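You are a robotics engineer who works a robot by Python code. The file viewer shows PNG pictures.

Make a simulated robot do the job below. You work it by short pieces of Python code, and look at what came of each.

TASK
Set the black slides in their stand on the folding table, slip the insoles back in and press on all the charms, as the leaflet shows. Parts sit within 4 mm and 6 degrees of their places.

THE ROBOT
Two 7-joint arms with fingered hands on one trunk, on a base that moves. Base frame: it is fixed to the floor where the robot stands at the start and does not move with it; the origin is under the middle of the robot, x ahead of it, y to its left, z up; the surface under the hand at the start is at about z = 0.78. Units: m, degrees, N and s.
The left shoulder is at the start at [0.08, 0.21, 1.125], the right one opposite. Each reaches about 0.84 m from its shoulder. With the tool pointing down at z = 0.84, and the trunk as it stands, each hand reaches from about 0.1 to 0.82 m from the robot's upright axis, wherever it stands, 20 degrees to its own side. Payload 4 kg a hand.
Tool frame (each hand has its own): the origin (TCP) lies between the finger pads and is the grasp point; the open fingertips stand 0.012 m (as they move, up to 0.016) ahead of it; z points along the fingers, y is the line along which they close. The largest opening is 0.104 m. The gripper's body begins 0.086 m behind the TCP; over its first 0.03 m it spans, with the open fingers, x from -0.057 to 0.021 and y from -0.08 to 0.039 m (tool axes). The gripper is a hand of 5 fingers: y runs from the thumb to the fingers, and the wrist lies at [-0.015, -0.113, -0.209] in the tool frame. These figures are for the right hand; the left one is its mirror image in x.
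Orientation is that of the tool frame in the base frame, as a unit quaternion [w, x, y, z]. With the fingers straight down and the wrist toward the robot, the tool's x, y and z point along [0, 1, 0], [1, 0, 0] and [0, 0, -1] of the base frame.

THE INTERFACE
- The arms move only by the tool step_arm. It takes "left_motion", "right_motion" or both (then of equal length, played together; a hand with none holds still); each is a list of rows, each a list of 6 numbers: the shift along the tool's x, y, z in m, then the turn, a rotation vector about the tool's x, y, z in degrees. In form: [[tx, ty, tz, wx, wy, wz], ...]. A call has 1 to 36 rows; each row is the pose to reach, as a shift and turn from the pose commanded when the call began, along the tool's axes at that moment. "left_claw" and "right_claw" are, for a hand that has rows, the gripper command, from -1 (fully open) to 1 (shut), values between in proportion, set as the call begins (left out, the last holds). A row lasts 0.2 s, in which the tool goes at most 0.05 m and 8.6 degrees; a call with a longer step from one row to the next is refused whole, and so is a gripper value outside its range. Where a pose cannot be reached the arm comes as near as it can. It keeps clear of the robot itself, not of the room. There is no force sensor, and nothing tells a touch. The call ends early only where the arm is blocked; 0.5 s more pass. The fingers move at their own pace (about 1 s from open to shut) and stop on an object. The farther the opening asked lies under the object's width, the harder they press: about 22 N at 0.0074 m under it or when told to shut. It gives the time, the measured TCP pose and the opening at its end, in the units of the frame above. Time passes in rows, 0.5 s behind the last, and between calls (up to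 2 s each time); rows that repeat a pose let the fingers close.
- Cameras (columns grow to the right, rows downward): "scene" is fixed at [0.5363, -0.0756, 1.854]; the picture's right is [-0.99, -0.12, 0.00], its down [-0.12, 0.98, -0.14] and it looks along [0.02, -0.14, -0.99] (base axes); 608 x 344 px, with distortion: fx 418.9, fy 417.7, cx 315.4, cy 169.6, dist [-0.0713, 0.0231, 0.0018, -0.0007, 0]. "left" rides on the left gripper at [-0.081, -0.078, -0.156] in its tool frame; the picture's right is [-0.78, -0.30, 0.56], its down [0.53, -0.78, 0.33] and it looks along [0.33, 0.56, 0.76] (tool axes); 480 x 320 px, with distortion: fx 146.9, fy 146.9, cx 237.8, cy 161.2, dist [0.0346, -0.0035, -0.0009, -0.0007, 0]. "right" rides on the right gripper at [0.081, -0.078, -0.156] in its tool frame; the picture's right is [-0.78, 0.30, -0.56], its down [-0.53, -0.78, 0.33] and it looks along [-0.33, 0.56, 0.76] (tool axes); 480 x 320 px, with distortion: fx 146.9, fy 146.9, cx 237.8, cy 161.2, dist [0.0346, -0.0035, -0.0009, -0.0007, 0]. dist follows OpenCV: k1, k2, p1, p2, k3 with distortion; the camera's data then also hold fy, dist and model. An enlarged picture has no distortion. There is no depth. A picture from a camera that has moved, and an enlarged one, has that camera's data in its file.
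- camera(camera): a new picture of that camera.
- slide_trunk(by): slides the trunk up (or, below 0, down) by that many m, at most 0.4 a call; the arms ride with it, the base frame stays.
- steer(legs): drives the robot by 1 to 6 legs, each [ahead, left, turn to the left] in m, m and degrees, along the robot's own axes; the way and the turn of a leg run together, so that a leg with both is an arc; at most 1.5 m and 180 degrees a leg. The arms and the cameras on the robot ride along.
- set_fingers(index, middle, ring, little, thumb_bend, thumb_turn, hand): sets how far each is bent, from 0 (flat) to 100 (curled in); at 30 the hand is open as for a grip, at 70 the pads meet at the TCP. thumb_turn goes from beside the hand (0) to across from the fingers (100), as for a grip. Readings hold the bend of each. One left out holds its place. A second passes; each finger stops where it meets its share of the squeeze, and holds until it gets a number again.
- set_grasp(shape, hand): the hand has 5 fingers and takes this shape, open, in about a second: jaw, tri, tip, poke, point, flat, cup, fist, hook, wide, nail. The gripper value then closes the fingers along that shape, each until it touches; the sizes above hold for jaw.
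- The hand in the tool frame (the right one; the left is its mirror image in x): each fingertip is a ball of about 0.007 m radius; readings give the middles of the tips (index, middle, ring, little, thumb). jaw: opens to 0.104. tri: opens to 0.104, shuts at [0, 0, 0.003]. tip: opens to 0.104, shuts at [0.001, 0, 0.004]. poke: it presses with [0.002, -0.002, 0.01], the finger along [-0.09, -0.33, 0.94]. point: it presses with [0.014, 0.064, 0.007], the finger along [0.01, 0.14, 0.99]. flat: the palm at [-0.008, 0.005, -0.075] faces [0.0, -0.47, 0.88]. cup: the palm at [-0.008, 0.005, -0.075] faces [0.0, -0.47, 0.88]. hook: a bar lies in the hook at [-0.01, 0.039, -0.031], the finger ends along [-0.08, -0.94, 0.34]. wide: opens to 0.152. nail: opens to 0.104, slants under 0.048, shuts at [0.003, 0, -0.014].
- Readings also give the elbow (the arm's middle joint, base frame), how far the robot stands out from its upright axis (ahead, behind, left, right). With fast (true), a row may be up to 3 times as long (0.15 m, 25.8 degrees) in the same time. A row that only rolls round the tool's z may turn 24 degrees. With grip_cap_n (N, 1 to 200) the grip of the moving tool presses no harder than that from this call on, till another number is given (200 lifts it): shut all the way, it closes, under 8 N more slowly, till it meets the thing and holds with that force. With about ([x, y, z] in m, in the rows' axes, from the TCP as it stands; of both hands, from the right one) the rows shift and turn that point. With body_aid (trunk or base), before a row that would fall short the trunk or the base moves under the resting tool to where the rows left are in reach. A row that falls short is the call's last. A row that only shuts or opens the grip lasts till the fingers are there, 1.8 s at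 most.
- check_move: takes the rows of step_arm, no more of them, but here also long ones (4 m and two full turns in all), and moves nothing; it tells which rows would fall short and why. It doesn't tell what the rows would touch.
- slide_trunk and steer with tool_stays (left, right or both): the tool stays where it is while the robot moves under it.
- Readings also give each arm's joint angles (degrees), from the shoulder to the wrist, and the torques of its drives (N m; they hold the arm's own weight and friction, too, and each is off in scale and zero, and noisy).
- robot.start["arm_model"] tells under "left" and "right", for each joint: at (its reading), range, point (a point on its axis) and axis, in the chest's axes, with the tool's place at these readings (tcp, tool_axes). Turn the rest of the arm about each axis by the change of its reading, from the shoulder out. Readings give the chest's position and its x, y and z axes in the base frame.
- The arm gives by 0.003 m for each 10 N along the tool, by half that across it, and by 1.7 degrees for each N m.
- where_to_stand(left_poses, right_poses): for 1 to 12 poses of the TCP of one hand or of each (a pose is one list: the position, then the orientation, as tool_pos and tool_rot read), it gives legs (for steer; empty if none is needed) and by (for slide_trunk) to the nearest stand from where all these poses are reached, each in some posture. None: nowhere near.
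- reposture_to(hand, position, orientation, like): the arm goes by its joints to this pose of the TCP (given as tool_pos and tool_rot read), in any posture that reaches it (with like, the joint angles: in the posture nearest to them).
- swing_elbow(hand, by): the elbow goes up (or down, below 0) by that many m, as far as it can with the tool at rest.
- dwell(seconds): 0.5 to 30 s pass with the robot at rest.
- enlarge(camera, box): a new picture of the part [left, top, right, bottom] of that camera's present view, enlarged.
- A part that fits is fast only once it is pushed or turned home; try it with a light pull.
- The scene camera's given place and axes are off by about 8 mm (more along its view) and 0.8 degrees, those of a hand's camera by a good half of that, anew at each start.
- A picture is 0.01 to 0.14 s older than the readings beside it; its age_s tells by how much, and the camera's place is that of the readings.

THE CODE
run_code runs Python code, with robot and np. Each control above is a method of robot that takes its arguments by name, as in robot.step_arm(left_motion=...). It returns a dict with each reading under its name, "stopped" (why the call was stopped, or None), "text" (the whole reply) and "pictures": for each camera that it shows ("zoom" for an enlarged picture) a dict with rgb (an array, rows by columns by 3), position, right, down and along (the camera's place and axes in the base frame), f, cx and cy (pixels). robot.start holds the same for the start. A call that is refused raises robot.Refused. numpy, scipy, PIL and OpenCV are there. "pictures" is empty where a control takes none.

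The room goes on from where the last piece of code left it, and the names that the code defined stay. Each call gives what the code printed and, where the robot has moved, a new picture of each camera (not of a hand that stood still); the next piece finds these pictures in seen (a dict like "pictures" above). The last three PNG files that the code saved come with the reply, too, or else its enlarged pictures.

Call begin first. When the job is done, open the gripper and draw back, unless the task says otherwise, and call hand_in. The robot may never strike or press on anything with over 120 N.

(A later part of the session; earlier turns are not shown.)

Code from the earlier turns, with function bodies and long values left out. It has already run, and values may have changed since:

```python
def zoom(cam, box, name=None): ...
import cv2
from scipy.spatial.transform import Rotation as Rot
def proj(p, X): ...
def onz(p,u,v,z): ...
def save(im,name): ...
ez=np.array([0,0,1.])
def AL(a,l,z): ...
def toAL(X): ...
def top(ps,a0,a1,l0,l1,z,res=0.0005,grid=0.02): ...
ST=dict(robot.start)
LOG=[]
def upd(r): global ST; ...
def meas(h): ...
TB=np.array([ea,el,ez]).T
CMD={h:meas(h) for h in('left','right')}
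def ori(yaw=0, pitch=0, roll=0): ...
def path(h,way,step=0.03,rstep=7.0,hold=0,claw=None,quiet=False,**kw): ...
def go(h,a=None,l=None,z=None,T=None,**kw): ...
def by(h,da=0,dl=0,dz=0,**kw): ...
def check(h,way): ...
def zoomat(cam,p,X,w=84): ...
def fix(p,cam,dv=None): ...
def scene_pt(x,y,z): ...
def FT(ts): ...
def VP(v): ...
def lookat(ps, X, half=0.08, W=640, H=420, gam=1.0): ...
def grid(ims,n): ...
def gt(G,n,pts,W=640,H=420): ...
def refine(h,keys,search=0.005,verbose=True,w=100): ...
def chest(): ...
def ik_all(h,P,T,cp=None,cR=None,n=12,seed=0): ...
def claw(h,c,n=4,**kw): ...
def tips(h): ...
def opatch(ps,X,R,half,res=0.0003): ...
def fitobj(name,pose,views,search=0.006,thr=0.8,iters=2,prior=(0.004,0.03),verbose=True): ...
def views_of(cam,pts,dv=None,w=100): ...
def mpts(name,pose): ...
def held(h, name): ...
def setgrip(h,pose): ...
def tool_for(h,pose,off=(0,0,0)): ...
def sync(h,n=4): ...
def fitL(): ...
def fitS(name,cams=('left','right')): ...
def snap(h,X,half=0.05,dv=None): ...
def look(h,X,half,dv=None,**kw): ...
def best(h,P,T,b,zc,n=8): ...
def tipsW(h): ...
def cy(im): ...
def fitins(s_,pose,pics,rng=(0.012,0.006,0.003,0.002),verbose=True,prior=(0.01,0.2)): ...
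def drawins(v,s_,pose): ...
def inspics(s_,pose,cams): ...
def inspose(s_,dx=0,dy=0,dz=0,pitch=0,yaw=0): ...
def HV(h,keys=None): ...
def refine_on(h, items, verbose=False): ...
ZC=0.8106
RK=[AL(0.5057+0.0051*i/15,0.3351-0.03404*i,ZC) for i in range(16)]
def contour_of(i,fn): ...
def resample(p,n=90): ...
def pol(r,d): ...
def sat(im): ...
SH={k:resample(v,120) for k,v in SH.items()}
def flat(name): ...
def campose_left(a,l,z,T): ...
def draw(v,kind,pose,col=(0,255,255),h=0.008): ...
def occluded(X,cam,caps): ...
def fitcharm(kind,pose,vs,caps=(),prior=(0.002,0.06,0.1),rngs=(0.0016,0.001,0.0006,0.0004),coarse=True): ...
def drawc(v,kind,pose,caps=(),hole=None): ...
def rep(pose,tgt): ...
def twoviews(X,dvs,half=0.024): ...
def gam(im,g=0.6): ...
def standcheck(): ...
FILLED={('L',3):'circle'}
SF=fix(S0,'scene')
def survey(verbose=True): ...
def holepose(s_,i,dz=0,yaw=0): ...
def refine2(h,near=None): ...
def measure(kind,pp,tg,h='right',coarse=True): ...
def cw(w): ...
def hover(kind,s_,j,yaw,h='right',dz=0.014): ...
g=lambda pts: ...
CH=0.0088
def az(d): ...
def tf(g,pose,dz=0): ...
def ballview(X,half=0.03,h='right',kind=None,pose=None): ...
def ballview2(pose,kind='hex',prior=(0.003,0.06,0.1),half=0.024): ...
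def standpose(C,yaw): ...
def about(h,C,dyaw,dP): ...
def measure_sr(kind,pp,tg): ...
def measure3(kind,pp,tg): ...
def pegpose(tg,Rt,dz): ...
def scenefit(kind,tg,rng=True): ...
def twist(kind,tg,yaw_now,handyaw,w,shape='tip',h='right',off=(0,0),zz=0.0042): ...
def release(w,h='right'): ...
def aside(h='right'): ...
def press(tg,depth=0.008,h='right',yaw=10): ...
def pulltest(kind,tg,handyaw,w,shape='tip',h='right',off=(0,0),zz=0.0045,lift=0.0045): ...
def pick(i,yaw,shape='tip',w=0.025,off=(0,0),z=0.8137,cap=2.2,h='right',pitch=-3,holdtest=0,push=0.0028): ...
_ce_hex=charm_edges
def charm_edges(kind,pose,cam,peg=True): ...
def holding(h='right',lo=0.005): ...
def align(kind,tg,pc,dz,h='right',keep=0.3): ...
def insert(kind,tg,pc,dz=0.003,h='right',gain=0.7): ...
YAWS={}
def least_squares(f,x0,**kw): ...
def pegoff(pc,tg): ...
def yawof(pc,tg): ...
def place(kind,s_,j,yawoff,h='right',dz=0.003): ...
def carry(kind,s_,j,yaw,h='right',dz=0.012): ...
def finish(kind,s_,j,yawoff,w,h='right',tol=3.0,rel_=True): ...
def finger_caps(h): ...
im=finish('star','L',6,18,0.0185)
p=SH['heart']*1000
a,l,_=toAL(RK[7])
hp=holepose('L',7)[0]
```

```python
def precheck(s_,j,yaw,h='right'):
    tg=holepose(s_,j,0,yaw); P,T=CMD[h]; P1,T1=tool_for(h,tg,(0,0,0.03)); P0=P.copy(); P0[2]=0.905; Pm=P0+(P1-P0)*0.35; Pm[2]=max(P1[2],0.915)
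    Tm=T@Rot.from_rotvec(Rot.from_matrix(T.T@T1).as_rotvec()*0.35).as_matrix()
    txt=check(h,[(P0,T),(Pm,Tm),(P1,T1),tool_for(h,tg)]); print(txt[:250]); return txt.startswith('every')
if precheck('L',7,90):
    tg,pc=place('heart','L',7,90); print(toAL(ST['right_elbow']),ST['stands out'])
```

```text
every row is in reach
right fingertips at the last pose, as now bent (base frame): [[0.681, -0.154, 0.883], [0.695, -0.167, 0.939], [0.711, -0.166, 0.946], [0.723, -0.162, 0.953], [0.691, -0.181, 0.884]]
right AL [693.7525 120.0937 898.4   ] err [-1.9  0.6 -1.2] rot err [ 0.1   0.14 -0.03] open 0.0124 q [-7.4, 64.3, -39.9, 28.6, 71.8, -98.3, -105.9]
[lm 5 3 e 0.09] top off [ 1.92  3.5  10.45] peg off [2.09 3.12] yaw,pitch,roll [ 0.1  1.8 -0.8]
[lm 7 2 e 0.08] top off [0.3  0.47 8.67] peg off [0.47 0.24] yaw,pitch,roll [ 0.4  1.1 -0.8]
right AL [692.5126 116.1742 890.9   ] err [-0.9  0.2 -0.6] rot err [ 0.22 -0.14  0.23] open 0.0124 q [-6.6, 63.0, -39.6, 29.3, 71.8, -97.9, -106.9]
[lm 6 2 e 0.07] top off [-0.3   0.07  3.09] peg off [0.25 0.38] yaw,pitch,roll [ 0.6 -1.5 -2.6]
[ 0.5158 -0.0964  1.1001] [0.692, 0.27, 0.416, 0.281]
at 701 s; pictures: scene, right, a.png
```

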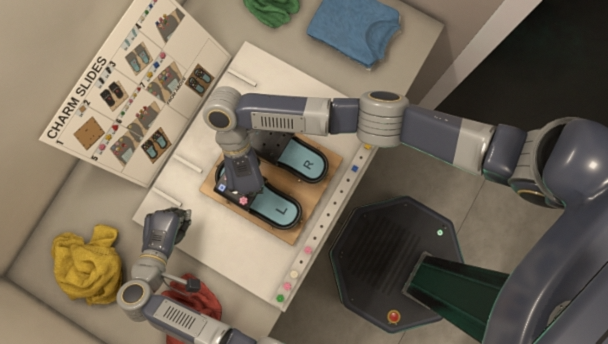

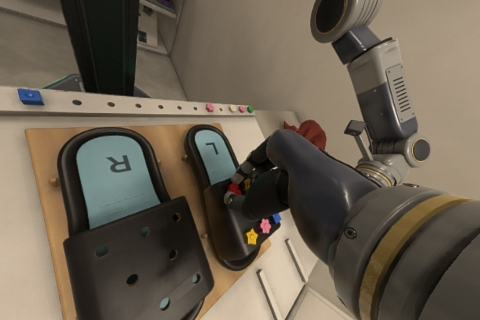

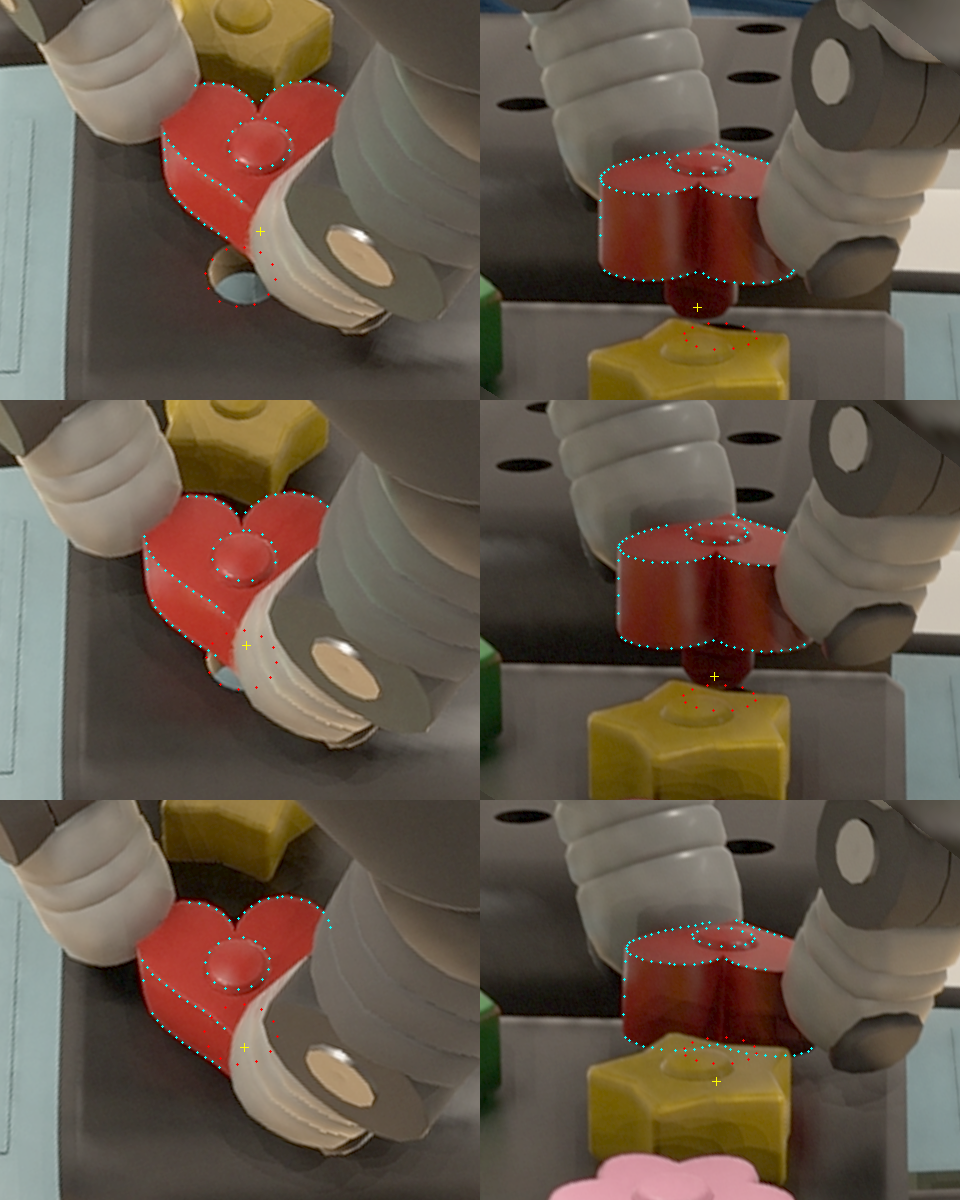

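```python
by('right',dz=-0.001,step=0.001,quiet=True)
im=finish('heart','L',7,90,0.023); save(im,'c.png')
zs=[fix(zoomat('scene',SF,AL(a,l,z),101),'scene') for a,l,z in((0.728,0.146,0.8755),(0.728,0.017,0.8755))]
save(top(zs,0.67,0.79,-0.035,0.2,0.884,res=0.0002,grid=0.01),'a.png')
```

```text
open 0.0241 [lm 6 2 e 0.08] top off [0.73 0.31 0.58] peg off [0.7  0.24] yaw,pitch,roll [0.7 0.3 0.1]
[lm 9 3 e 0.07] top off [0.82 0.56 0.66] peg off [0.81 0.45] yaw,pitch,roll [1.5 0.5 0. ]
scene: heart off [0.6  0.24] yaw 0.2 e 0.06
sync right [-1.1066  2.5424 -1.1544] [0.045  0.0811 0.0492]
right AL [699.6299 113.5986 894.9   ] err [ 2.2 -1.7  9.2] rot err [ 0.47 -0.84 -0.02] open 0.0001 q [0.4, 23.7, -43.0, 90.9, -10.7, -68.3, 36.6]
survey L [697.  145.7] -0.02 seen 1 miss [] shift [ 0.08 -0.02]
survey R [698.1  16.8] 0.37 seen 5 miss [('R', 0), ('R', 1), ('R', 2), 'iR'] shift [ 0.02 -0.01]
scene: heart off [0.46 0.47] yaw 0.3 e 0.06
PRESSED L 7 heart
at 721 s; pictures: scene, right, c.png, a.png
```

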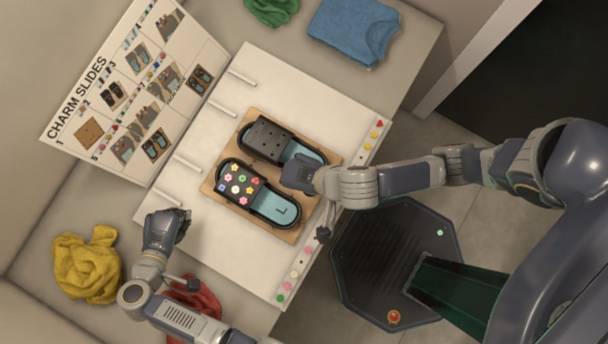

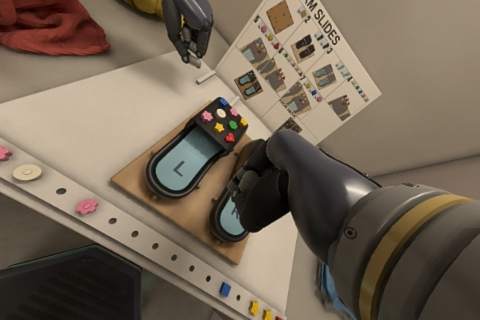

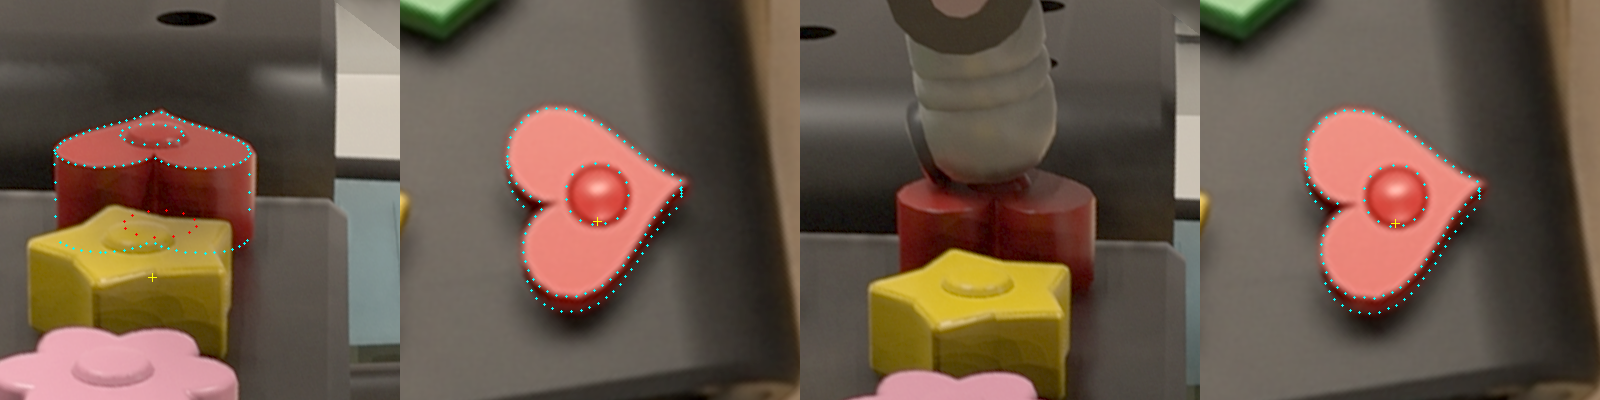

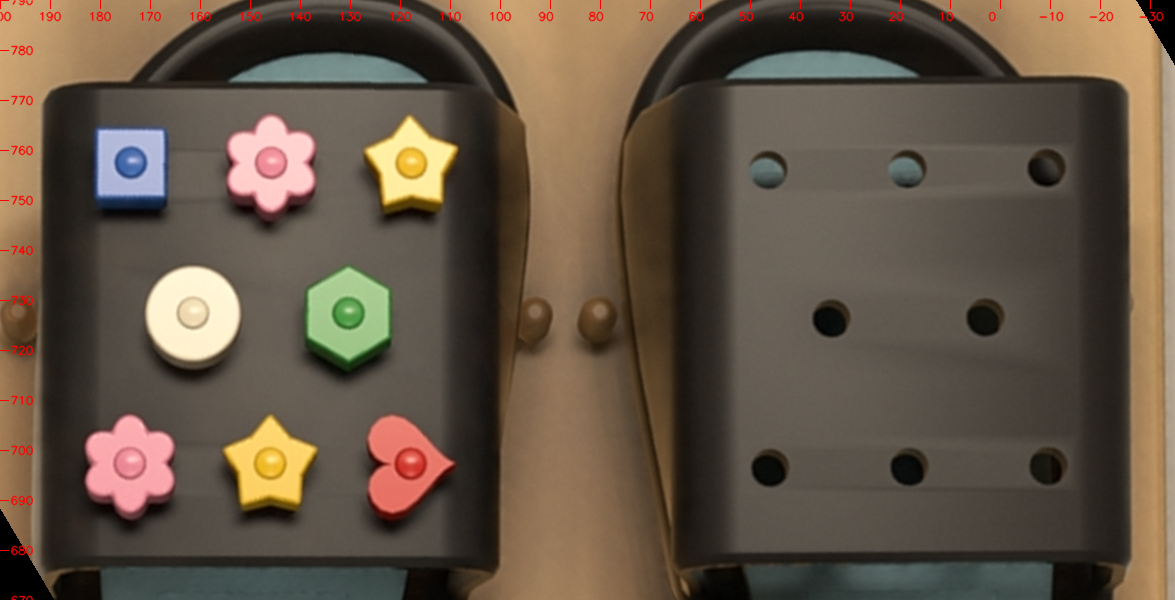

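```python
OBS={'left':campose_left(0.685,0.365,0.97,ori(-66,-20))}
T=ori(66,-20); OBS['right']=(AL(0.685,-0.20,0.97)-T@np.array([0.081,-0.078,-0.156]),T); print(toAL(OBS['right'][0]))
def other(h): return 'left' if h=='right' else 'right'
def aside(h='right'):
    go(h,0.60,0.08 if h=='right' else 0.1,0.925,ori(10 if h=='right' else -10),quiet=True)
def press(tg,depth=0.009,h='right',yaw=10):
    LOG.clear(); sg=1 if h=='right' else -1
    upd(robot.set_grasp(shape='poke',hand=h))
    T=ori(yaw*sg,-10); P=tg[0]-T@np.array([0.0025*sg,-0.001,0.0105])
    path(h,[(P+ez*0.035,T)],quiet=True); path(h,[(P+ez*0.015,T)],quiet=True); path(h,[(P+ez*0.007,T)],step=0.004,hold=1,quiet=True); sync(h,3)
    path(h,[(P+ez*0.003,T)],step=0.002,quiet=True)
    path(h,[(P-ez*depth,T)],step=0.0015,hold=3)
    v=look(other(h),tg[0],0.02,W=400,H=400,gam=0.6)
    path(h,[(P+ez*0.004,T)],step=0.003,quiet=True); path(h,[(P+ez*0.035,T)],step=0.015,quiet=True)
    return v['rgb']
def twoviews(X,dvs,half=0.024):
    return [look(h,X-ez*0.006,half,dvs[h],W=480,H=400) for h in(ACT,other(ACT))]
ACT='left'
upd(robot.set_grasp(shape='fist',hand='right'))
w=OBS['right']; way=[(AL(0.66,-0.12,0.93),ori(40,-8)),(w[0]+ez*0.05,w[1]),w]; txt=check('right',way); print(txt[:150])
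if txt.startswith('every'):
    path('right',way); print(toAL(ST['right_elbow']),ST['stands out'])
a,l,_=toAL(RK[0])
way=[(OBS['left'][0]+ez*0.08,OBS['left'][1]),(AL(0.65,0.32,0.94),ori(-30)),(AL(a,l,0.92),ori(0))]; txt=check('left',way+[(AL(a,l,0.81),ori(0))]); print(txt[:150])
if txt.startswith('every'):
    path('left',way); print(toAL(ST['left_elbow']),ST['stands out'])
```

```text
[ 0.8105 -0.1172  0.8501]
every row is in reach
right fingertips at the last pose, as now bent (base frame): [[0.674, -0.445, 0.901], [0.685, -0.457, 0.899], [0.692, -0.471, 0.
right AL [ 812.0964 -118.7243  849.2   ] err [ 1.6 -1.5 -0.9] rot err [ 0.24 -0.25  0.03] open 0.0001 q [23.2, 53.6, -18.0, 24.5, 73.9, -76.1, -96.8]
[ 0.461  -0.2134  1.0585] [0.693, 0.27, 0.415, 0.44]
every row is in reach
left fingertips at the last pose, as now bent (base frame): [[0.59, 0.102, 0.868], [0.595, 0.117, 0.867], [0.599, 0.132, 0.873],
left AL [506.0787 333.7823 918.9   ] err [ 0.4 -1.3 -1.1] rot err [0.   0.   0.09] open 0.096 q [66.0, -23.4, -37.5, 135.8, 6.3, -85.3, -33.6]
[0.1859 0.1856 0.9796] [0.692, 0.27, 0.305, 0.441]
at 730 s; pictures: scene, right, left
```

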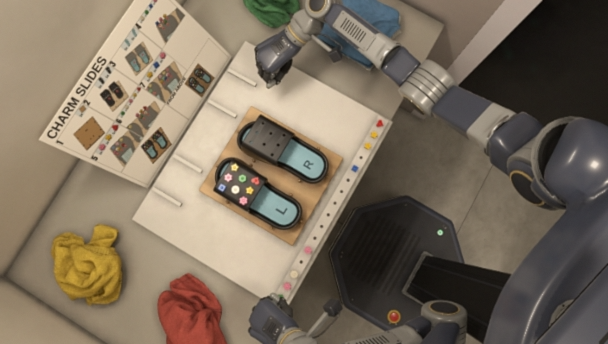

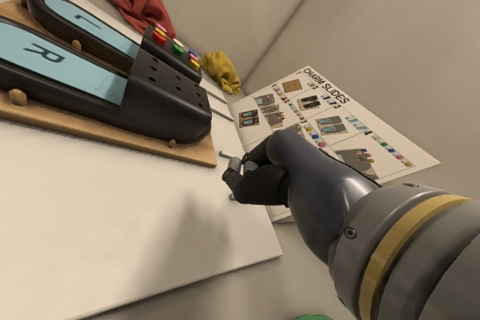

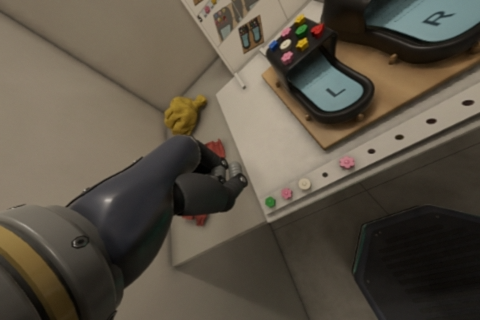

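```python
save(pick(0,0,w=0.0235,holdtest=8,pitch=-1.5,h='left'),'b.png')
```

```text
sync left [-0.0254 -0.2602 -1.3333] [ 0.1366 -0.0158 -0.0695]
pick corr [-1.56 -1.99  0.  ] e 0.1 open 0.0215 [0.18   0.1332 1.0116]
left AL [504.9902 333.5271 814.1   ] err [ 0.5 -0.2  0.4] rot err [-0.19 -0.03  0.09] open 0.0215 q [68.1, -35.0, -27.0, 119.5, 14.8, -61.5, -52.6]
closed 0.0118 [[-0.6, 15.0, 3.7], [-0.5, -13.5, 3.0]]
left AL [505.5524 333.9896 813.5   ] err [1.  0.3 2.6] rot err [ 0.01 -0.15 -0.07] open 0.0097 q [68.0, -34.9, -26.8, 119.3, 15.1, -61.3, -52.8]
in hand 0.0088 e 0.06 top off [-0.29  2.75 -5.24] peg off [-1.17  2.18] yaw,pitch,roll [ 2.   4.4 -2.4]
in hand 0.0088 e 0.06 top off [-0.05  3.19 -6.61] peg off [0.15 3.45] yaw,pitch,roll [ 2.1 -0.9  1.3]
at 747 s; pictures: scene, left, b.png
```

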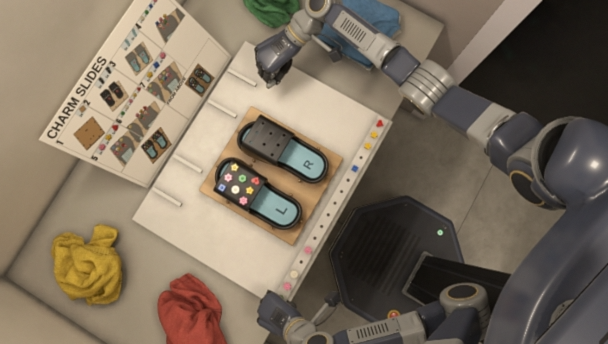

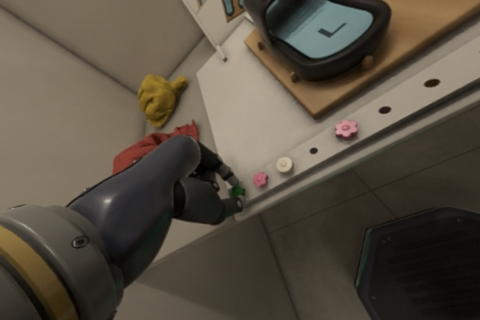

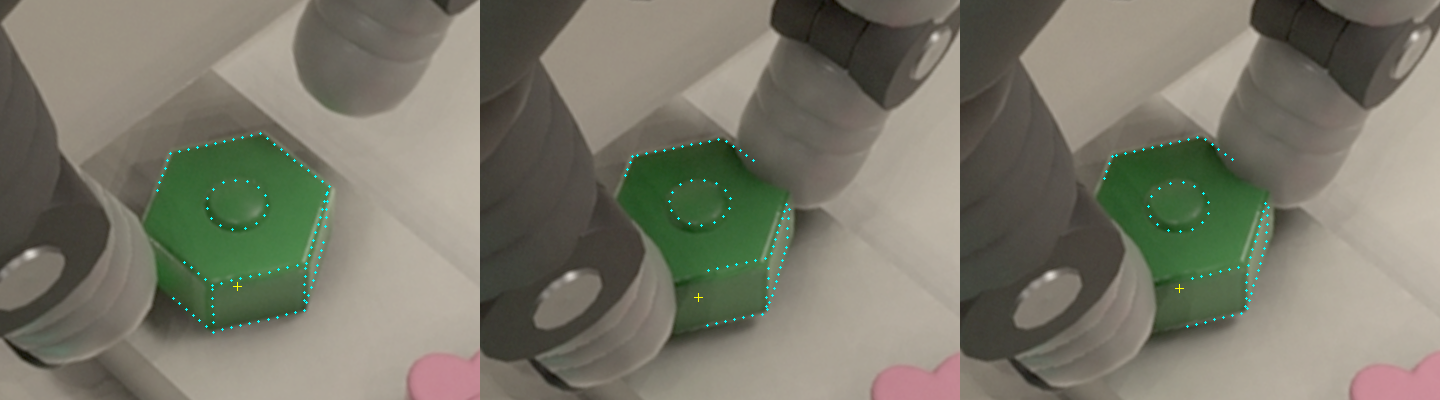

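```python
def rawzoom(h):
    p=robot.camera(camera=h)['pictures'][h]; u,v=(238,190) if h=='left' else (234,188)
    return zoom(h,[u-40,v-27,u+40,v+26])['rgb']
r0=rawzoom('left'); by('left',dz=0.002,step=0.001,hold=1); r1=rawzoom('left'); upd(robot.dwell(seconds=6)); r2=rawzoom('left')
save(gam(np.hstack([r0,r1,r2])),'a.png'); print(ST['left_opening'],tips('left')[[0,4]])
```

```text
left AL [505.0301 333.4354 819.2   ] err [ 0.5 -0.3  0.7] rot err [-0.09 -0.09 -0.07] open 0.0088 q [67.9, -34.9, -27.1, 120.4, 14.5, -62.3, -52.0]
0.0088 [[-0.0004  0.0143  0.0043]
 [-0.0001 -0.0145  0.0046]]
at 754 s; pictures: scene, a.png
```

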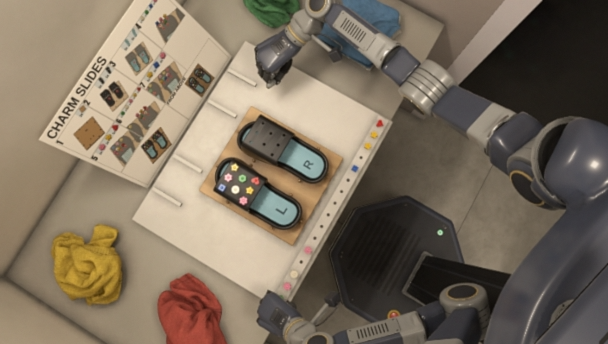

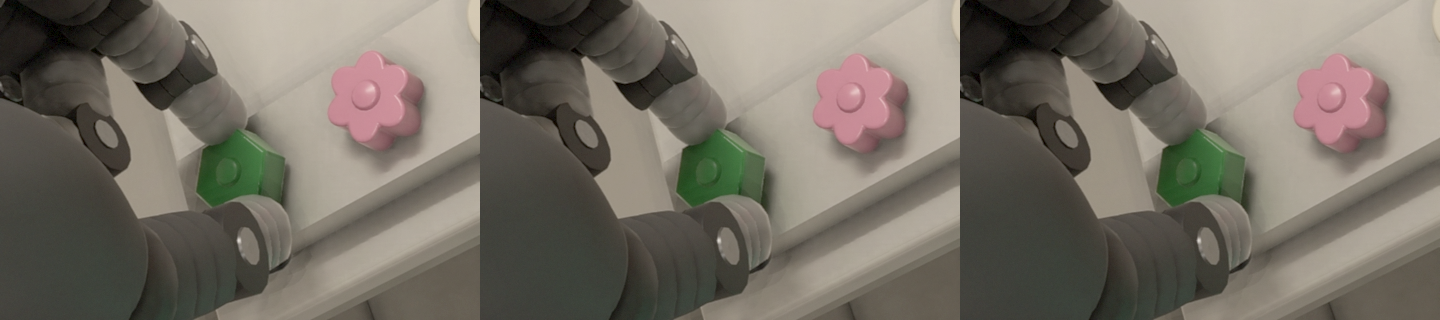

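```python
print(ACT)
if precheck('R',3,-30,'left'):
    tg,pc=place('hex','R',3,-30,'left')
    print(tg)
```

```text
left
left hand would fall short: row 3, 4 (row 3: joint 1, 2 at its end (1 is at the shoulder); short by 0.05 m and 4.0 degrees; another posture of the arm reaches the last pose; with body_aid the robot looks for a place from which the rows are in reach)
at 754 s; pictures: scene
```

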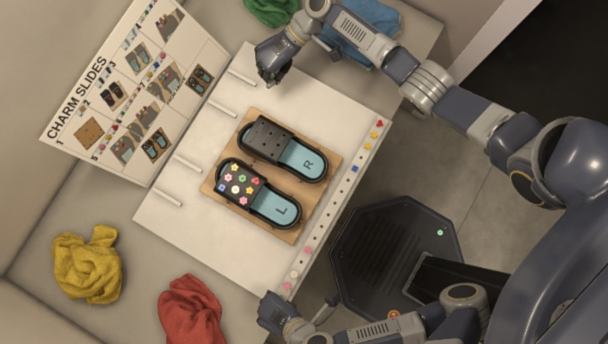

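```python
import inspect
for y in [-90,-30,30]:
    print(y); precheck('R',3,y,'left')
print(ST['left_joint angles'], toAL(ST['left_elbow']), ST['robot x, y, heading'], ST['trunk travel left (down, up)'], ST['chest position'])
print([ (j['range']) for j in robot.start['arm_model']['left']['joints']] if 'joints' in robot.start['arm_model']['left'] else robot.start['arm_model']['left'])
```

```text
-90
every row is in reach
left fingertips at the last pose, as now bent (base frame): [[0.674, -0.273, 0.885], [0.689, -0.258, 0.941], [0.707, -0.26, 0.948], [0.717, -0.264, 0.954], [0.686, -0.246, 0.885]]
-30
left hand would fall short: row 3, 4 (row 3: joint 1, 2 at its end (1 is at the shoulder); short by 0.05 m and 4.0 degrees; another posture of the arm reaches the last pose; with body_aid the robot looks for a place from which the rows are in reach)

30
left hand would fall short: row 3, 4 (row 3: joint 1, 2 at its end (1 is at the shoulder); short by 0.01 m and 1.0 degrees; another posture of the arm reaches the last pose; with body_aid the robot looks for a place from which the rows are in reach)

[67.9, -34.9, -27.1, 120.4, 14.5, -62.3, -52.0] [0.1723 0.1327 1.0129] [0.1969, 0.017, -23.6] [-0.625, 0.215] [0.1966, 0.0141, 1.2503]
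{'at': [-19.75, 64.17, -3.54, 83.1, -10.83, -112.06, 15.04], 'range': [[-107.0, 107.0], [-66.0, 124.0], [-147.0, 147.0], [2.0, 147.0], [-164.0, 164.0], [-115.0, 115.0], [-172.0, 172.0]], 'point': [[0.0767, 0.2116, 0.07], [0.0769, 0.2115, 0.0], [0.1533, 0.1841, -0.0389], [0.3237, 0.1241, -0.1478], [0.3543, 0.1067, -0.0563], [0.4533, 0.058, 0.1153], [0.4957, 0.0579, 0.0596]], 'axis': [[-0.0028, 0.0013, 1.0], [-0.338, -0.9412, 0.0003], [-0.8483, 0.3048, 0.4329], [-0.3625, -0.9304, -0.0553], [-0.4851, 0.239, -0.8412], [-0.2064, -0.966, -0.1554], [-0.6053, 0.0013, 0.796]], 'slides': [False, False, False, False, False, False, False], 'tcp': [0.5677, 0.0427, -0.0934], 'tool_axes': [[-0.0001, 1.0, -0.0017], [1.0, 0.0001, 0.0044], [0.0044, -0.0017, -1.0]]}
at 754 s; pictures: scene
```

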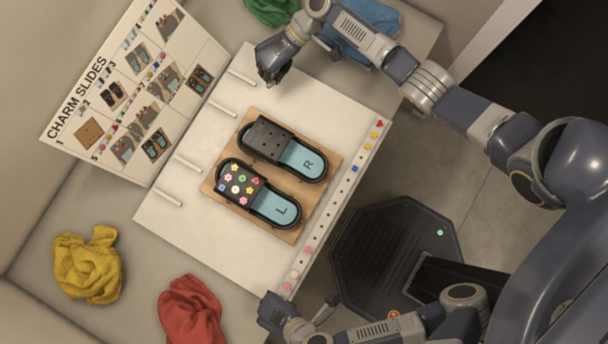

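```python
for h in ['left','right']:
    P,T=OBS[h]; print(h,toAL(P),[np.round(toAL(T[:,k]),2) for k in range(3)], toAL(CMD[h][0]))
for y in [-90,-30]:
    tg=holepose('R',3,0,y); P,T=tool_for('left',tg); print(y,toAL(P),[np.round(toAL(T[:,k]),2) for k in range(3)])
print([np.round(toAL(p),3) for p in np.array(ST['right_fingertips'])] )
print(ST['right_fingertips'], ST['right_elbow'], toAL(ST['right_elbow']))
print(FILLED,YAWS)
r=robot.camera(camera='right'); save(r['pictures']['right']['rgb'],'a.png')
```

```text
left [0.8105 0.2822 0.8501] [array([0.91, 0.41, 0.  ]), array([ 0.38, -0.86,  0.34]), array([ 0.14, -0.31, -0.94])] [0.5045 0.3337 0.8185]
right [ 0.8105 -0.1172  0.8501] [array([-0.91,  0.41,  0.  ]), array([0.38, 0.86, 0.34]), array([ 0.14,  0.31, -0.94])] [ 0.8105 -0.1172  0.8501]
-90 [0.7266 0.0337 0.8869] [array([1.  , 0.01, 0.  ]), array([ 0.01, -1.  ,  0.03]), array([ 0.  , -0.03, -1.  ])]
-30 [0.7263 0.0319 0.8869] [array([0.49, 0.87, 0.  ]), array([ 0.87, -0.49,  0.03]), array([ 0.02, -0.01, -1.  ])]
[array([ 0.008, -0.002, -0.058]), array([-0.008, -0.011, -0.058]), array([-0.019, -0.019, -0.062]), array([-0.03 , -0.024, -0.067]), array([ 0.011,  0.024, -0.019])]
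[[0.0065, -0.0048, -0.058], [-0.0112, -0.0069, -0.058], [-0.0247, -0.01, -0.0618], [-0.0371, -0.0101, -0.0671], [0.0201, 0.0178, -0.0191]] [0.339, -0.3796, 1.0591] [ 0.4622 -0.2129  1.0591]
{('L', 3): 'circle', ('L', 4): 'hex', ('L', 0): 'square', ('L', 1): 'flower', ('L', 2): 'star', ('L', 5): 'flower', ('L', 6): 'star', ('L', 7): 'heart'} {('L', 0): 0, ('L', 1): 30, ('L', 2): 18, ('L', 5): 30, ('L', 6): 18, ('L', 7): 90}
at 754 s; pictures: a.png
```

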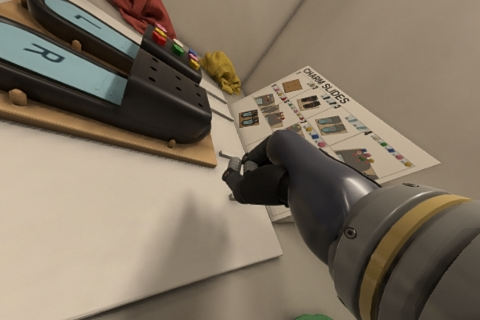

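```python
h='left'
by(h,dz=0.009,step=0.003,quiet=True); holding(h)
go(h,z=0.92,step=0.02,quiet=True); holding(h)
print(ST['left_joint angles'],toAL(ST['left_elbow']),ST['left_opening'])
P,T=CMD[h]
for name,ys in [('via-90',[-90,-30]),('via-60',[-60,-30]),('direct',[-30]),('-45',[-45]),('-60',[-60])]:
    way=[]
    for y in ys:
        way.append(tool_for(h,holepose('R',3,0,y),(0,0,0.03)))
    way.append(tool_for(h,holepose('R',3,0,ys[-1])))
    print(name,check(h,way)[:200])
```

```text
[70.8, -27.9, -38.9, 136.6, 6.5, -83.2, -38.6] [0.1903 0.1624 0.9933] 0.0088
via-90 every row is in reach
left fingertips at the last pose, as now bent (base frame): [[0.688, -0.272, 0.886], [0.683, -0.252, 0.941], [0.694, -0.238, 0.948], [0.702, -0.231, 0.954], [0.671, -0.249, 0.885
via-60 every row is in reach
left fingertips at the last pose, as now bent (base frame): [[0.688, -0.272, 0.886], [0.683, -0.252, 0.941], [0.694, -0.238, 0.948], [0.702, -0.231, 0.954], [0.671, -0.249, 0.885
direct every row is in reach
left fingertips at the last pose, as now bent (base frame): [[0.688, -0.272, 0.886], [0.683, -0.252, 0.941], [0.694, -0.238, 0.948], [0.702, -0.231, 0.954], [0.671, -0.249, 0.885
-45 every row is in reach
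left fingertips at the last pose, as now bent (base frame): [[0.685, -0.274, 0.886], [0.685, -0.253, 0.941], [0.699, -0.242, 0.948], [0.709, -0.237, 0.954], [0.674, -0.247, 0.885
-60 every row is in reach
left fingertips at the last pose, as now bent (base frame): [[0.681, -0.274, 0.886], [0.687, -0.254, 0.941], [0.703, -0.248, 0.948], [0.714, -0.245, 0.954], [0.678, -0.246, 0.885
at 756 s; pictures: scene, left
```

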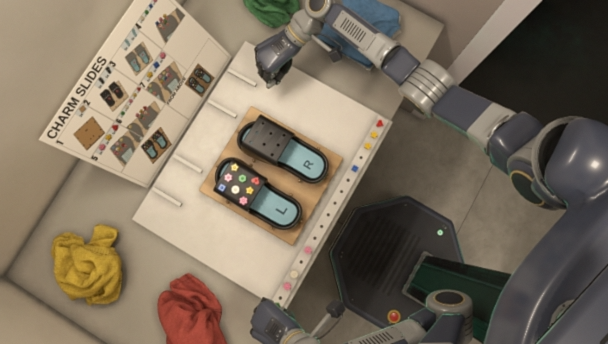

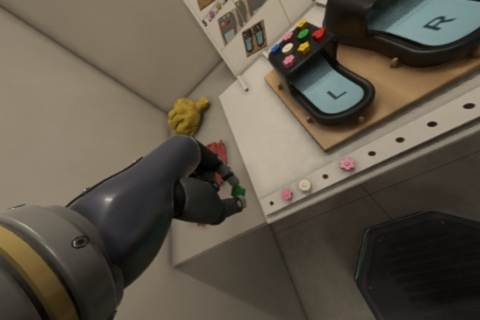

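```python
tg,pc=place('hex','R',3,-30,'left')
print(ST['left_joint angles'],toAL(ST['left_elbow']))
```

```text
Traceback (most recent call last):
  File "code117", line 1, in <module>
    tg,pc=place('hex','R',3,-30,'left')
          ~~~~~^^^^^^^^^^^^^^^^^^^^^^^^
  File "code95", line 5, in place
    tg,pc,i1=carry(kind,s_,j,yawoff,h); ims=[i1]
             ~~~~~^^^^^^^^^^^^^^^^^^^^
  File "code102", line 8, in carry
    path(h,way+[(P1,T1)],step=0.025,rstep=6,quiet=True); holding(h)
                                                         ~~~~~~~^^^
  File "code91", line 12, in holding
    if gap<lo: raise RuntimeError('charm lost? gap %.4f'%gap)
               ^^^^^^^^^^^^^^^^^^^^^^^^^^^^^^^^^^^^^^^^^^^^^^
RuntimeError: charm lost? gap -0.0020
at 760 s; pictures: scene, left
```

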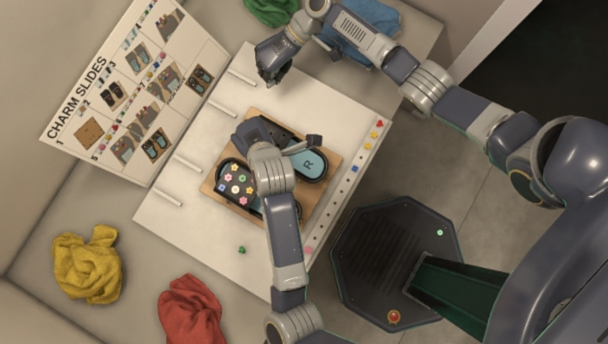

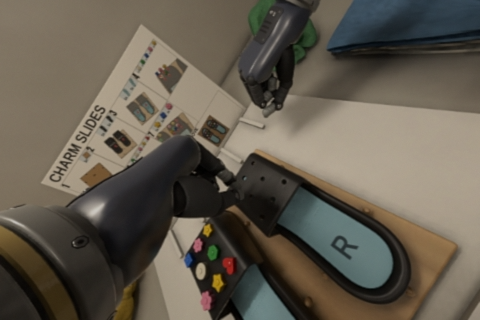

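```python
print(ST['left_joint angles'],toAL(ST['left_elbow']),ST['left_opening'])
r=robot.enlarge(camera='scene',box=[216,228,266,272]); z=r['pictures']['zoom']; save(z['rgb'],'a.png')
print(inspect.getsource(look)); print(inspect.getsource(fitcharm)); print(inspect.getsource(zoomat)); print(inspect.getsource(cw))
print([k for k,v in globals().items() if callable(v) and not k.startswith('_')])
```

```text
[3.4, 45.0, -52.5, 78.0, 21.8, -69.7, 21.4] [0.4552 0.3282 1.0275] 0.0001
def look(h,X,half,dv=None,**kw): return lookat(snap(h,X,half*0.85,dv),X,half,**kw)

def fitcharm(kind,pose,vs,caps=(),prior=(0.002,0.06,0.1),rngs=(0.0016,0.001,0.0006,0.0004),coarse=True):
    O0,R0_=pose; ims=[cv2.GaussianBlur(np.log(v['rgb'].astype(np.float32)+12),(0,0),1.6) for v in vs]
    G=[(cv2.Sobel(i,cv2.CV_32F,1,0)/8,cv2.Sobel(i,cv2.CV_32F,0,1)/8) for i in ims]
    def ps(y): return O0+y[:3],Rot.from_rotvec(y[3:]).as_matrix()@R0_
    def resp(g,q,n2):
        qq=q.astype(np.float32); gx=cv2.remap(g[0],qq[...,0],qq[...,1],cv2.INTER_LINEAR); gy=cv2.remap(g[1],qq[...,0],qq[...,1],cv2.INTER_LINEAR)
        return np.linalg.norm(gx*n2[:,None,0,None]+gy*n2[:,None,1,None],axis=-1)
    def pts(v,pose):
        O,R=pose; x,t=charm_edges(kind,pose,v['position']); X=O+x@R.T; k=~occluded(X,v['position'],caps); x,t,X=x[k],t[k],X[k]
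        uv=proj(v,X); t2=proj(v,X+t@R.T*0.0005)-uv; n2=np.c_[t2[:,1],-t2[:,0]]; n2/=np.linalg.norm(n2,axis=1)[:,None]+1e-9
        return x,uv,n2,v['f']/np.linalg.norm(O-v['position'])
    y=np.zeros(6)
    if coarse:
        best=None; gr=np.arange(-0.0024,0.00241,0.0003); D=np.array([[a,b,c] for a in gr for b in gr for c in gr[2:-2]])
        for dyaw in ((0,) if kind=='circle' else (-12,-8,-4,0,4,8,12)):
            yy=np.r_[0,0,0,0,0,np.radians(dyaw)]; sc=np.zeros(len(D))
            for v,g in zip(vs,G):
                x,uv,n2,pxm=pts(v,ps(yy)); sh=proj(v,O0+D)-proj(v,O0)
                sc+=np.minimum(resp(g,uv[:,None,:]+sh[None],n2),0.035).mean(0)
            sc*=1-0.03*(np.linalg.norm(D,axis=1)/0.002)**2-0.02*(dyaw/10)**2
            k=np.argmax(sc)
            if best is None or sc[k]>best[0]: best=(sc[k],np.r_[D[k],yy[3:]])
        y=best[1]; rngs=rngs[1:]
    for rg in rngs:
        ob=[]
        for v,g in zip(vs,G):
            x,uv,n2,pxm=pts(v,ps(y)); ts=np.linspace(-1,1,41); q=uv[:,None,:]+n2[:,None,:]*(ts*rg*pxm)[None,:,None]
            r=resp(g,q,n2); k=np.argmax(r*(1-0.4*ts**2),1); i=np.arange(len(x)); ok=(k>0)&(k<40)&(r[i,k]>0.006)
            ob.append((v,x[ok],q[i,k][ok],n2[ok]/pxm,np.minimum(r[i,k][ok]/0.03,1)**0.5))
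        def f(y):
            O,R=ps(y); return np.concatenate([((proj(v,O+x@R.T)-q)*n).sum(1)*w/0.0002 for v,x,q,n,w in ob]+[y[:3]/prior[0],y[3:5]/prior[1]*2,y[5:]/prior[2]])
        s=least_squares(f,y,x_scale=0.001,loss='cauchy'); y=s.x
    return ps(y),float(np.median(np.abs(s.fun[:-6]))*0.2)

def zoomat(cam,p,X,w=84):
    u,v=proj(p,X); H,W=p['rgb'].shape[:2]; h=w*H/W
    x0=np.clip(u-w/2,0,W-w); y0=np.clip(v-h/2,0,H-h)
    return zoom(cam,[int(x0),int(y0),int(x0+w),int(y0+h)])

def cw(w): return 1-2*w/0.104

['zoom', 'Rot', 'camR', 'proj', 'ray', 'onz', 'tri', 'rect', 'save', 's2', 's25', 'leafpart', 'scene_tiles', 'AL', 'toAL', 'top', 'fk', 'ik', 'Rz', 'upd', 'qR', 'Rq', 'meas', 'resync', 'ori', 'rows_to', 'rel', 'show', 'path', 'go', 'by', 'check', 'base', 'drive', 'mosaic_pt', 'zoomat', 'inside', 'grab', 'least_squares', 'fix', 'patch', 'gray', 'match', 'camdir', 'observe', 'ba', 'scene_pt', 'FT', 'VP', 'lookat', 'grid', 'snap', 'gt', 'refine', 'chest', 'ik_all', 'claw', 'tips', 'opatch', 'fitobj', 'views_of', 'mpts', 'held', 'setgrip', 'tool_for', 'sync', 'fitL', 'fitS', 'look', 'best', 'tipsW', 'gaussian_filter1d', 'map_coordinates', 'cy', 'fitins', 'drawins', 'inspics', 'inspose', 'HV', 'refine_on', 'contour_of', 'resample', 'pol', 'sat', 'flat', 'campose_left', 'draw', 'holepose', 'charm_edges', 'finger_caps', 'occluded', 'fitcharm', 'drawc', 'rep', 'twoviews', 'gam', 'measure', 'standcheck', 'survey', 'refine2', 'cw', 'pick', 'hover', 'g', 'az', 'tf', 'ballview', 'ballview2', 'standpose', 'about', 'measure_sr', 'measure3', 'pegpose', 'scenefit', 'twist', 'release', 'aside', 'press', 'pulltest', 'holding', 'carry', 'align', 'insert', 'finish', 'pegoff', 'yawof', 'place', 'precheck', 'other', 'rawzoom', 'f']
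at 760 s; pictures: a.png
```

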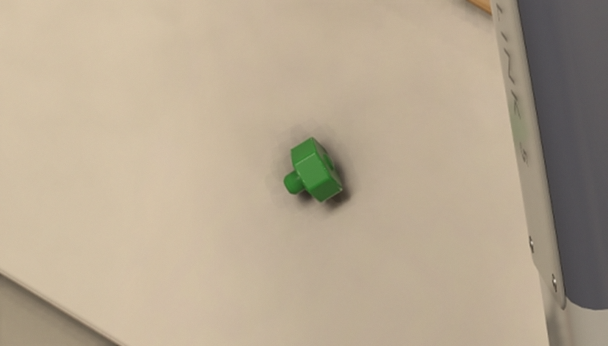

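```python
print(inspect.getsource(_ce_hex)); print(CH,ZC); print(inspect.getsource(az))
for n in ['SHP','OUT','SHAPE','CONT','OUTL']:
    if n in globals(): print(n)
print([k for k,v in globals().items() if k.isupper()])
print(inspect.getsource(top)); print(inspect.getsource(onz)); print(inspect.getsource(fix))
zf=fix(z,'scene'); X=onz(zf,312,170,0.800) if onz.__code__.co_argcount==4 else onz(zf,(312,170),0.800); print(toAL(X))
```

```text
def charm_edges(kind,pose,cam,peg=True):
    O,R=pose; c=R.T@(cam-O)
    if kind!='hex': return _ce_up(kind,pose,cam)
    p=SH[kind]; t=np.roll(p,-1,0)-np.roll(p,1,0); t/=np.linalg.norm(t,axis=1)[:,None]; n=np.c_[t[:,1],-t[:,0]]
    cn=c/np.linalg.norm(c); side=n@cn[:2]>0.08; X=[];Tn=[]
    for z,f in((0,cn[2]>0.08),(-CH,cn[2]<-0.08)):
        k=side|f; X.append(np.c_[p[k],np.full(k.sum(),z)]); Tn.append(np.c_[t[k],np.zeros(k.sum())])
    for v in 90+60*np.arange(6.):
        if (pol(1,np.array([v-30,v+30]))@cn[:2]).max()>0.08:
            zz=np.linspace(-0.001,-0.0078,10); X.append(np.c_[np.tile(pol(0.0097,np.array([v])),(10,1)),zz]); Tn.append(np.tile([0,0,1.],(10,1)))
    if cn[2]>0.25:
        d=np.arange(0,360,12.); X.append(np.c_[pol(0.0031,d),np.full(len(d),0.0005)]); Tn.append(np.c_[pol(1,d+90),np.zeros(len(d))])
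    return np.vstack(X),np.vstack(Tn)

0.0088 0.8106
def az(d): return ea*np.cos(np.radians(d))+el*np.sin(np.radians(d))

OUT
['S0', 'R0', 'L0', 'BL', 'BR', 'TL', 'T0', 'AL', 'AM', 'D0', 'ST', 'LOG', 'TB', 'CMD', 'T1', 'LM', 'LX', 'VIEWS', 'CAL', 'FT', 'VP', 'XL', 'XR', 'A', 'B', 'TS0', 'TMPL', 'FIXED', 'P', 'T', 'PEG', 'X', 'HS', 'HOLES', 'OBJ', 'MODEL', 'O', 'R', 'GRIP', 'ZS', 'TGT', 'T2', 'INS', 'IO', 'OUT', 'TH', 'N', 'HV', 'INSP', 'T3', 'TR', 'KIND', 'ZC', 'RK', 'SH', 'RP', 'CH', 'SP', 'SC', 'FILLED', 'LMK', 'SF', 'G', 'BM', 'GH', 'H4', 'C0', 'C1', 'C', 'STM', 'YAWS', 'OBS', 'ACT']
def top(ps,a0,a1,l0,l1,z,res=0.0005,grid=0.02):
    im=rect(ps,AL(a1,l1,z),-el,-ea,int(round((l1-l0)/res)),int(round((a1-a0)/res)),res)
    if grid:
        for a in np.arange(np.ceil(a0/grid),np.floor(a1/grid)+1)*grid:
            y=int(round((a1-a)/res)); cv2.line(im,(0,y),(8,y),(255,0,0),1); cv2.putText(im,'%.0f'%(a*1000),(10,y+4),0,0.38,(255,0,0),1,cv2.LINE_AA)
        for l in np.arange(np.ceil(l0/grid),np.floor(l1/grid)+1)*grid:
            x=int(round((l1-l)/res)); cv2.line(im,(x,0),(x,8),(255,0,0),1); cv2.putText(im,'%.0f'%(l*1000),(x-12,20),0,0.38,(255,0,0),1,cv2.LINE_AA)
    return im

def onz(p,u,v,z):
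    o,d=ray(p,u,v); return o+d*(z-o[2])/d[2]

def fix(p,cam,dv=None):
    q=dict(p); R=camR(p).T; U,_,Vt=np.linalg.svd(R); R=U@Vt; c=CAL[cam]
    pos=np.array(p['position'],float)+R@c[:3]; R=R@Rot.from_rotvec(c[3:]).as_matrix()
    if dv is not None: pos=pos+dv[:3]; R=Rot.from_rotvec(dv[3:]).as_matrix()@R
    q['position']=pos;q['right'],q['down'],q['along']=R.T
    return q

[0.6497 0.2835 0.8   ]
at 760 s; pictures: none, as the robot has not moved
```

```python
h='left'
def lying(C,pegaz,tilt=90):
    # centre C, peg azimuth, tilt of the axis from upright; y axis (corners) horizontal
    zc=-az(pegaz)*np.sin(np.radians(tilt))+ez*np.cos(np.radians(tilt)); yc=az(pegaz-90)
    return C+zc*CH/2,np.array([np.cross(yc,zc),yc,zc]).T
def desc(pc):
    C=pc[0]-pc[1][:,2]*CH/2; zc=TB.T@pc[1][:,2]; yc=TB.T@pc[1][:,1]
    print('centre',np.round(toAL(C)*1000,1),'peg az %.1f tilt %.1f'%(np.degrees(np.arctan2(-zc[1],-zc[0])),np.degrees(np.arccos(zc[2]))),'y az,el',np.round(np.degrees([np.arctan2(yc[1],yc[0]),np.arcsin(yc[2])]),1))
    return C
Xc=onz(zf,317,169,0.8004); p0=lying(Xc,50)
v=look('scene',Xc,0.02,W=400,H=400)
for k in range(2): p0,e=fitcharm('hex',p0,[v],(),prior=(0.003,0.1,0.3))
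desc(p0); print(e)
i0=gam(drawc(v,'hex',p0),0.8)
T=ori(-38,0,25); way=[(AL(0.65,0.28,0.93),T),(AL(0.645,0.275,0.86),T)]
print(check(h,way)[:100])
by(h,dz=0.015,quiet=True)
path(h,way,claw=cw(0.028)); print(tips(h)*1000,ST['left_opening'],toAL(ST['left_elbow']))
v2=look('left',Xc,0.02,W=400,H=400)
save(np.hstack([i0,gam(drawc(v2,'hex',p0))]),'a.png')
```

```text
centre [650.4 284.3 786.6] peg az 61.7 tilt 90.7 y az,el [-28.4   0.3]
0.09103957288224757
every row is in reach
left fingertips at the last pose, as now bent (base frame): [[0.705, -0.011, 0
left AL [645.7619 276.8597 862.9   ] err [0.8 1.9 2.9] rot err [-0.11  0.02  0.19] open 0.0267 q [76.8, -4.5, -76.8, 108.3, 3.2, -64.1, -48.3]
[[ -0.3  20.    4. ]
 [  8.6  -3.  -46.6]
 [ 24.7  -7.4 -54.2]
 [ 36.9  -9.  -61.6]
 [  0.  -22.4   3. ]] 0.0267 [0.2286 0.2815 0.9508]
at 764 s; pictures: scene, left, a.png
```

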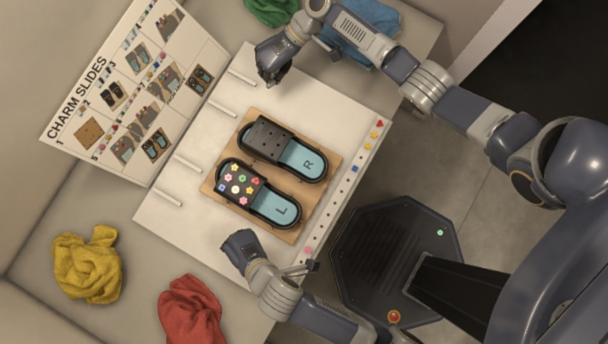

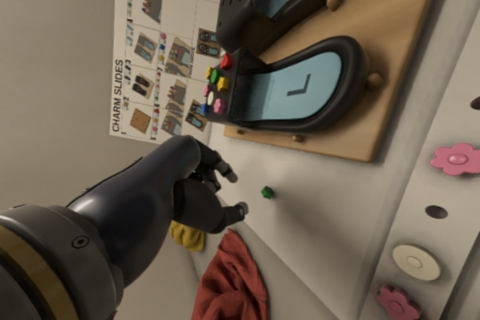

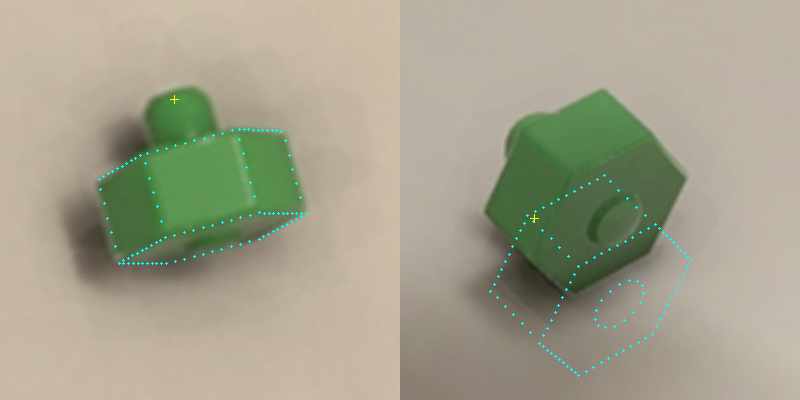

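```python
C=p0[0]-p0[1][:,2]*CH/2; o=v['position']; C=o+(C-o)*(0.8004-o[2])/(C[2]-o[2]); p1=lying(C,61.7); desc(p1)
dv,n=refine2('left',C); print(n,dv)
v2=look('left',C,0.02,dv,W=400,H=400)
p2,e=fitcharm('hex',p1,[v,v2],(),prior=(0.002,0.05,0.1)); C2=desc(p2); print(e)
save(np.hstack([gam(drawc(v,'hex',p2),0.8),gam(drawc(v2,'hex',p2))]),'a.png')
```

```text
centre [648.7 282.5 800.4] peg az 61.7 tilt 90.0 y az,el [-28.3   0. ]
1 [-0.0006 -0.0007  0.0001 -0.0004  0.0002 -0.0004]
centre [648.2 282.9 800.6] peg az 62.0 tilt 91.0 y az,el [-27.9  -3. ]
0.10626748780661655
at 764 s; pictures: a.png
```

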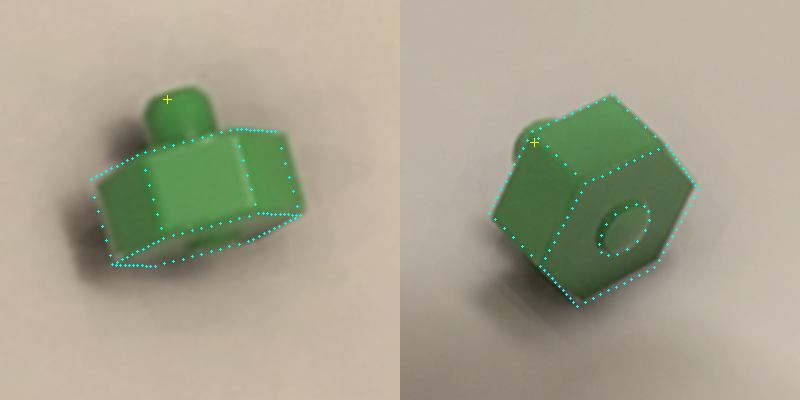

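```python
Cg=AL(0.6485,0.2827,0.8004); PA=62.0
T=ori(PA-90,0,25); bm=np.array([0,-0.0012,0.0035])
P=Cg-T@bm; LOG.clear()
path(h,[(P+ez*0.04,T)],quiet=True); path(h,[(P+ez*0.025,T)],step=0.005,hold=1,quiet=True); path(h,[(P+ez*0.018,T)],step=0.004,hold=1,quiet=True); sync(h,2)
path(h,[(P+ez*0.014,T)],step=0.004,hold=1)
def ballsin(im,v,h):
    Pm,Tm=meas(h)
    for t in tips(h)[[0,4]]:
        b=Pm+Tm@t; u,w=proj(v,b); cv2.circle(im,(int(u),int(w)),int(0.007*v['f']/np.linalg.norm(b-v['position'])),(255,0,0),1)
    return im
v2=look('left',Cg+ez*0.005,0.03,W=600,H=500)
p3,e=fitcharm('hex',lying(Cg,PA),[v2],finger_caps(h),prior=(0.002,0.02,0.05)); C3=desc(p3); o=v2['position']; C3=o+(C3-o)*(0.8004-o[2])/(C3[2]-o[2]); print(toAL(C3)*1000,e,tipsW(h)[[0,4]])
save(gam(ballsin(drawc(v2,'hex',p3),v2,h)),'a.png')
```

```text
sync left [-0.8625 -0.5977  2.0779] [-0.1102 -0.1355  0.225 ]
left AL [648.7881 280.6835 818.3   ] err [-0.1 -0.1  0.7] rot err [ 0.05 -0.04 -0.22] open 0.0267 q [73.0, -10.1, -71.8, 100.8, -8.2, -53.7, -40.0]
centre [651.  285.6 797.8] peg az 61.6 tilt 90.6 y az,el [-28.4  -1.5]
[648.1585 283.6849 800.4   ] 0.0899155377846753 [[667.0843 272.4788 814.5551]
 [629.6528 292.396  815.5763]]
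at 767 s; pictures: scene, left, a.png
```

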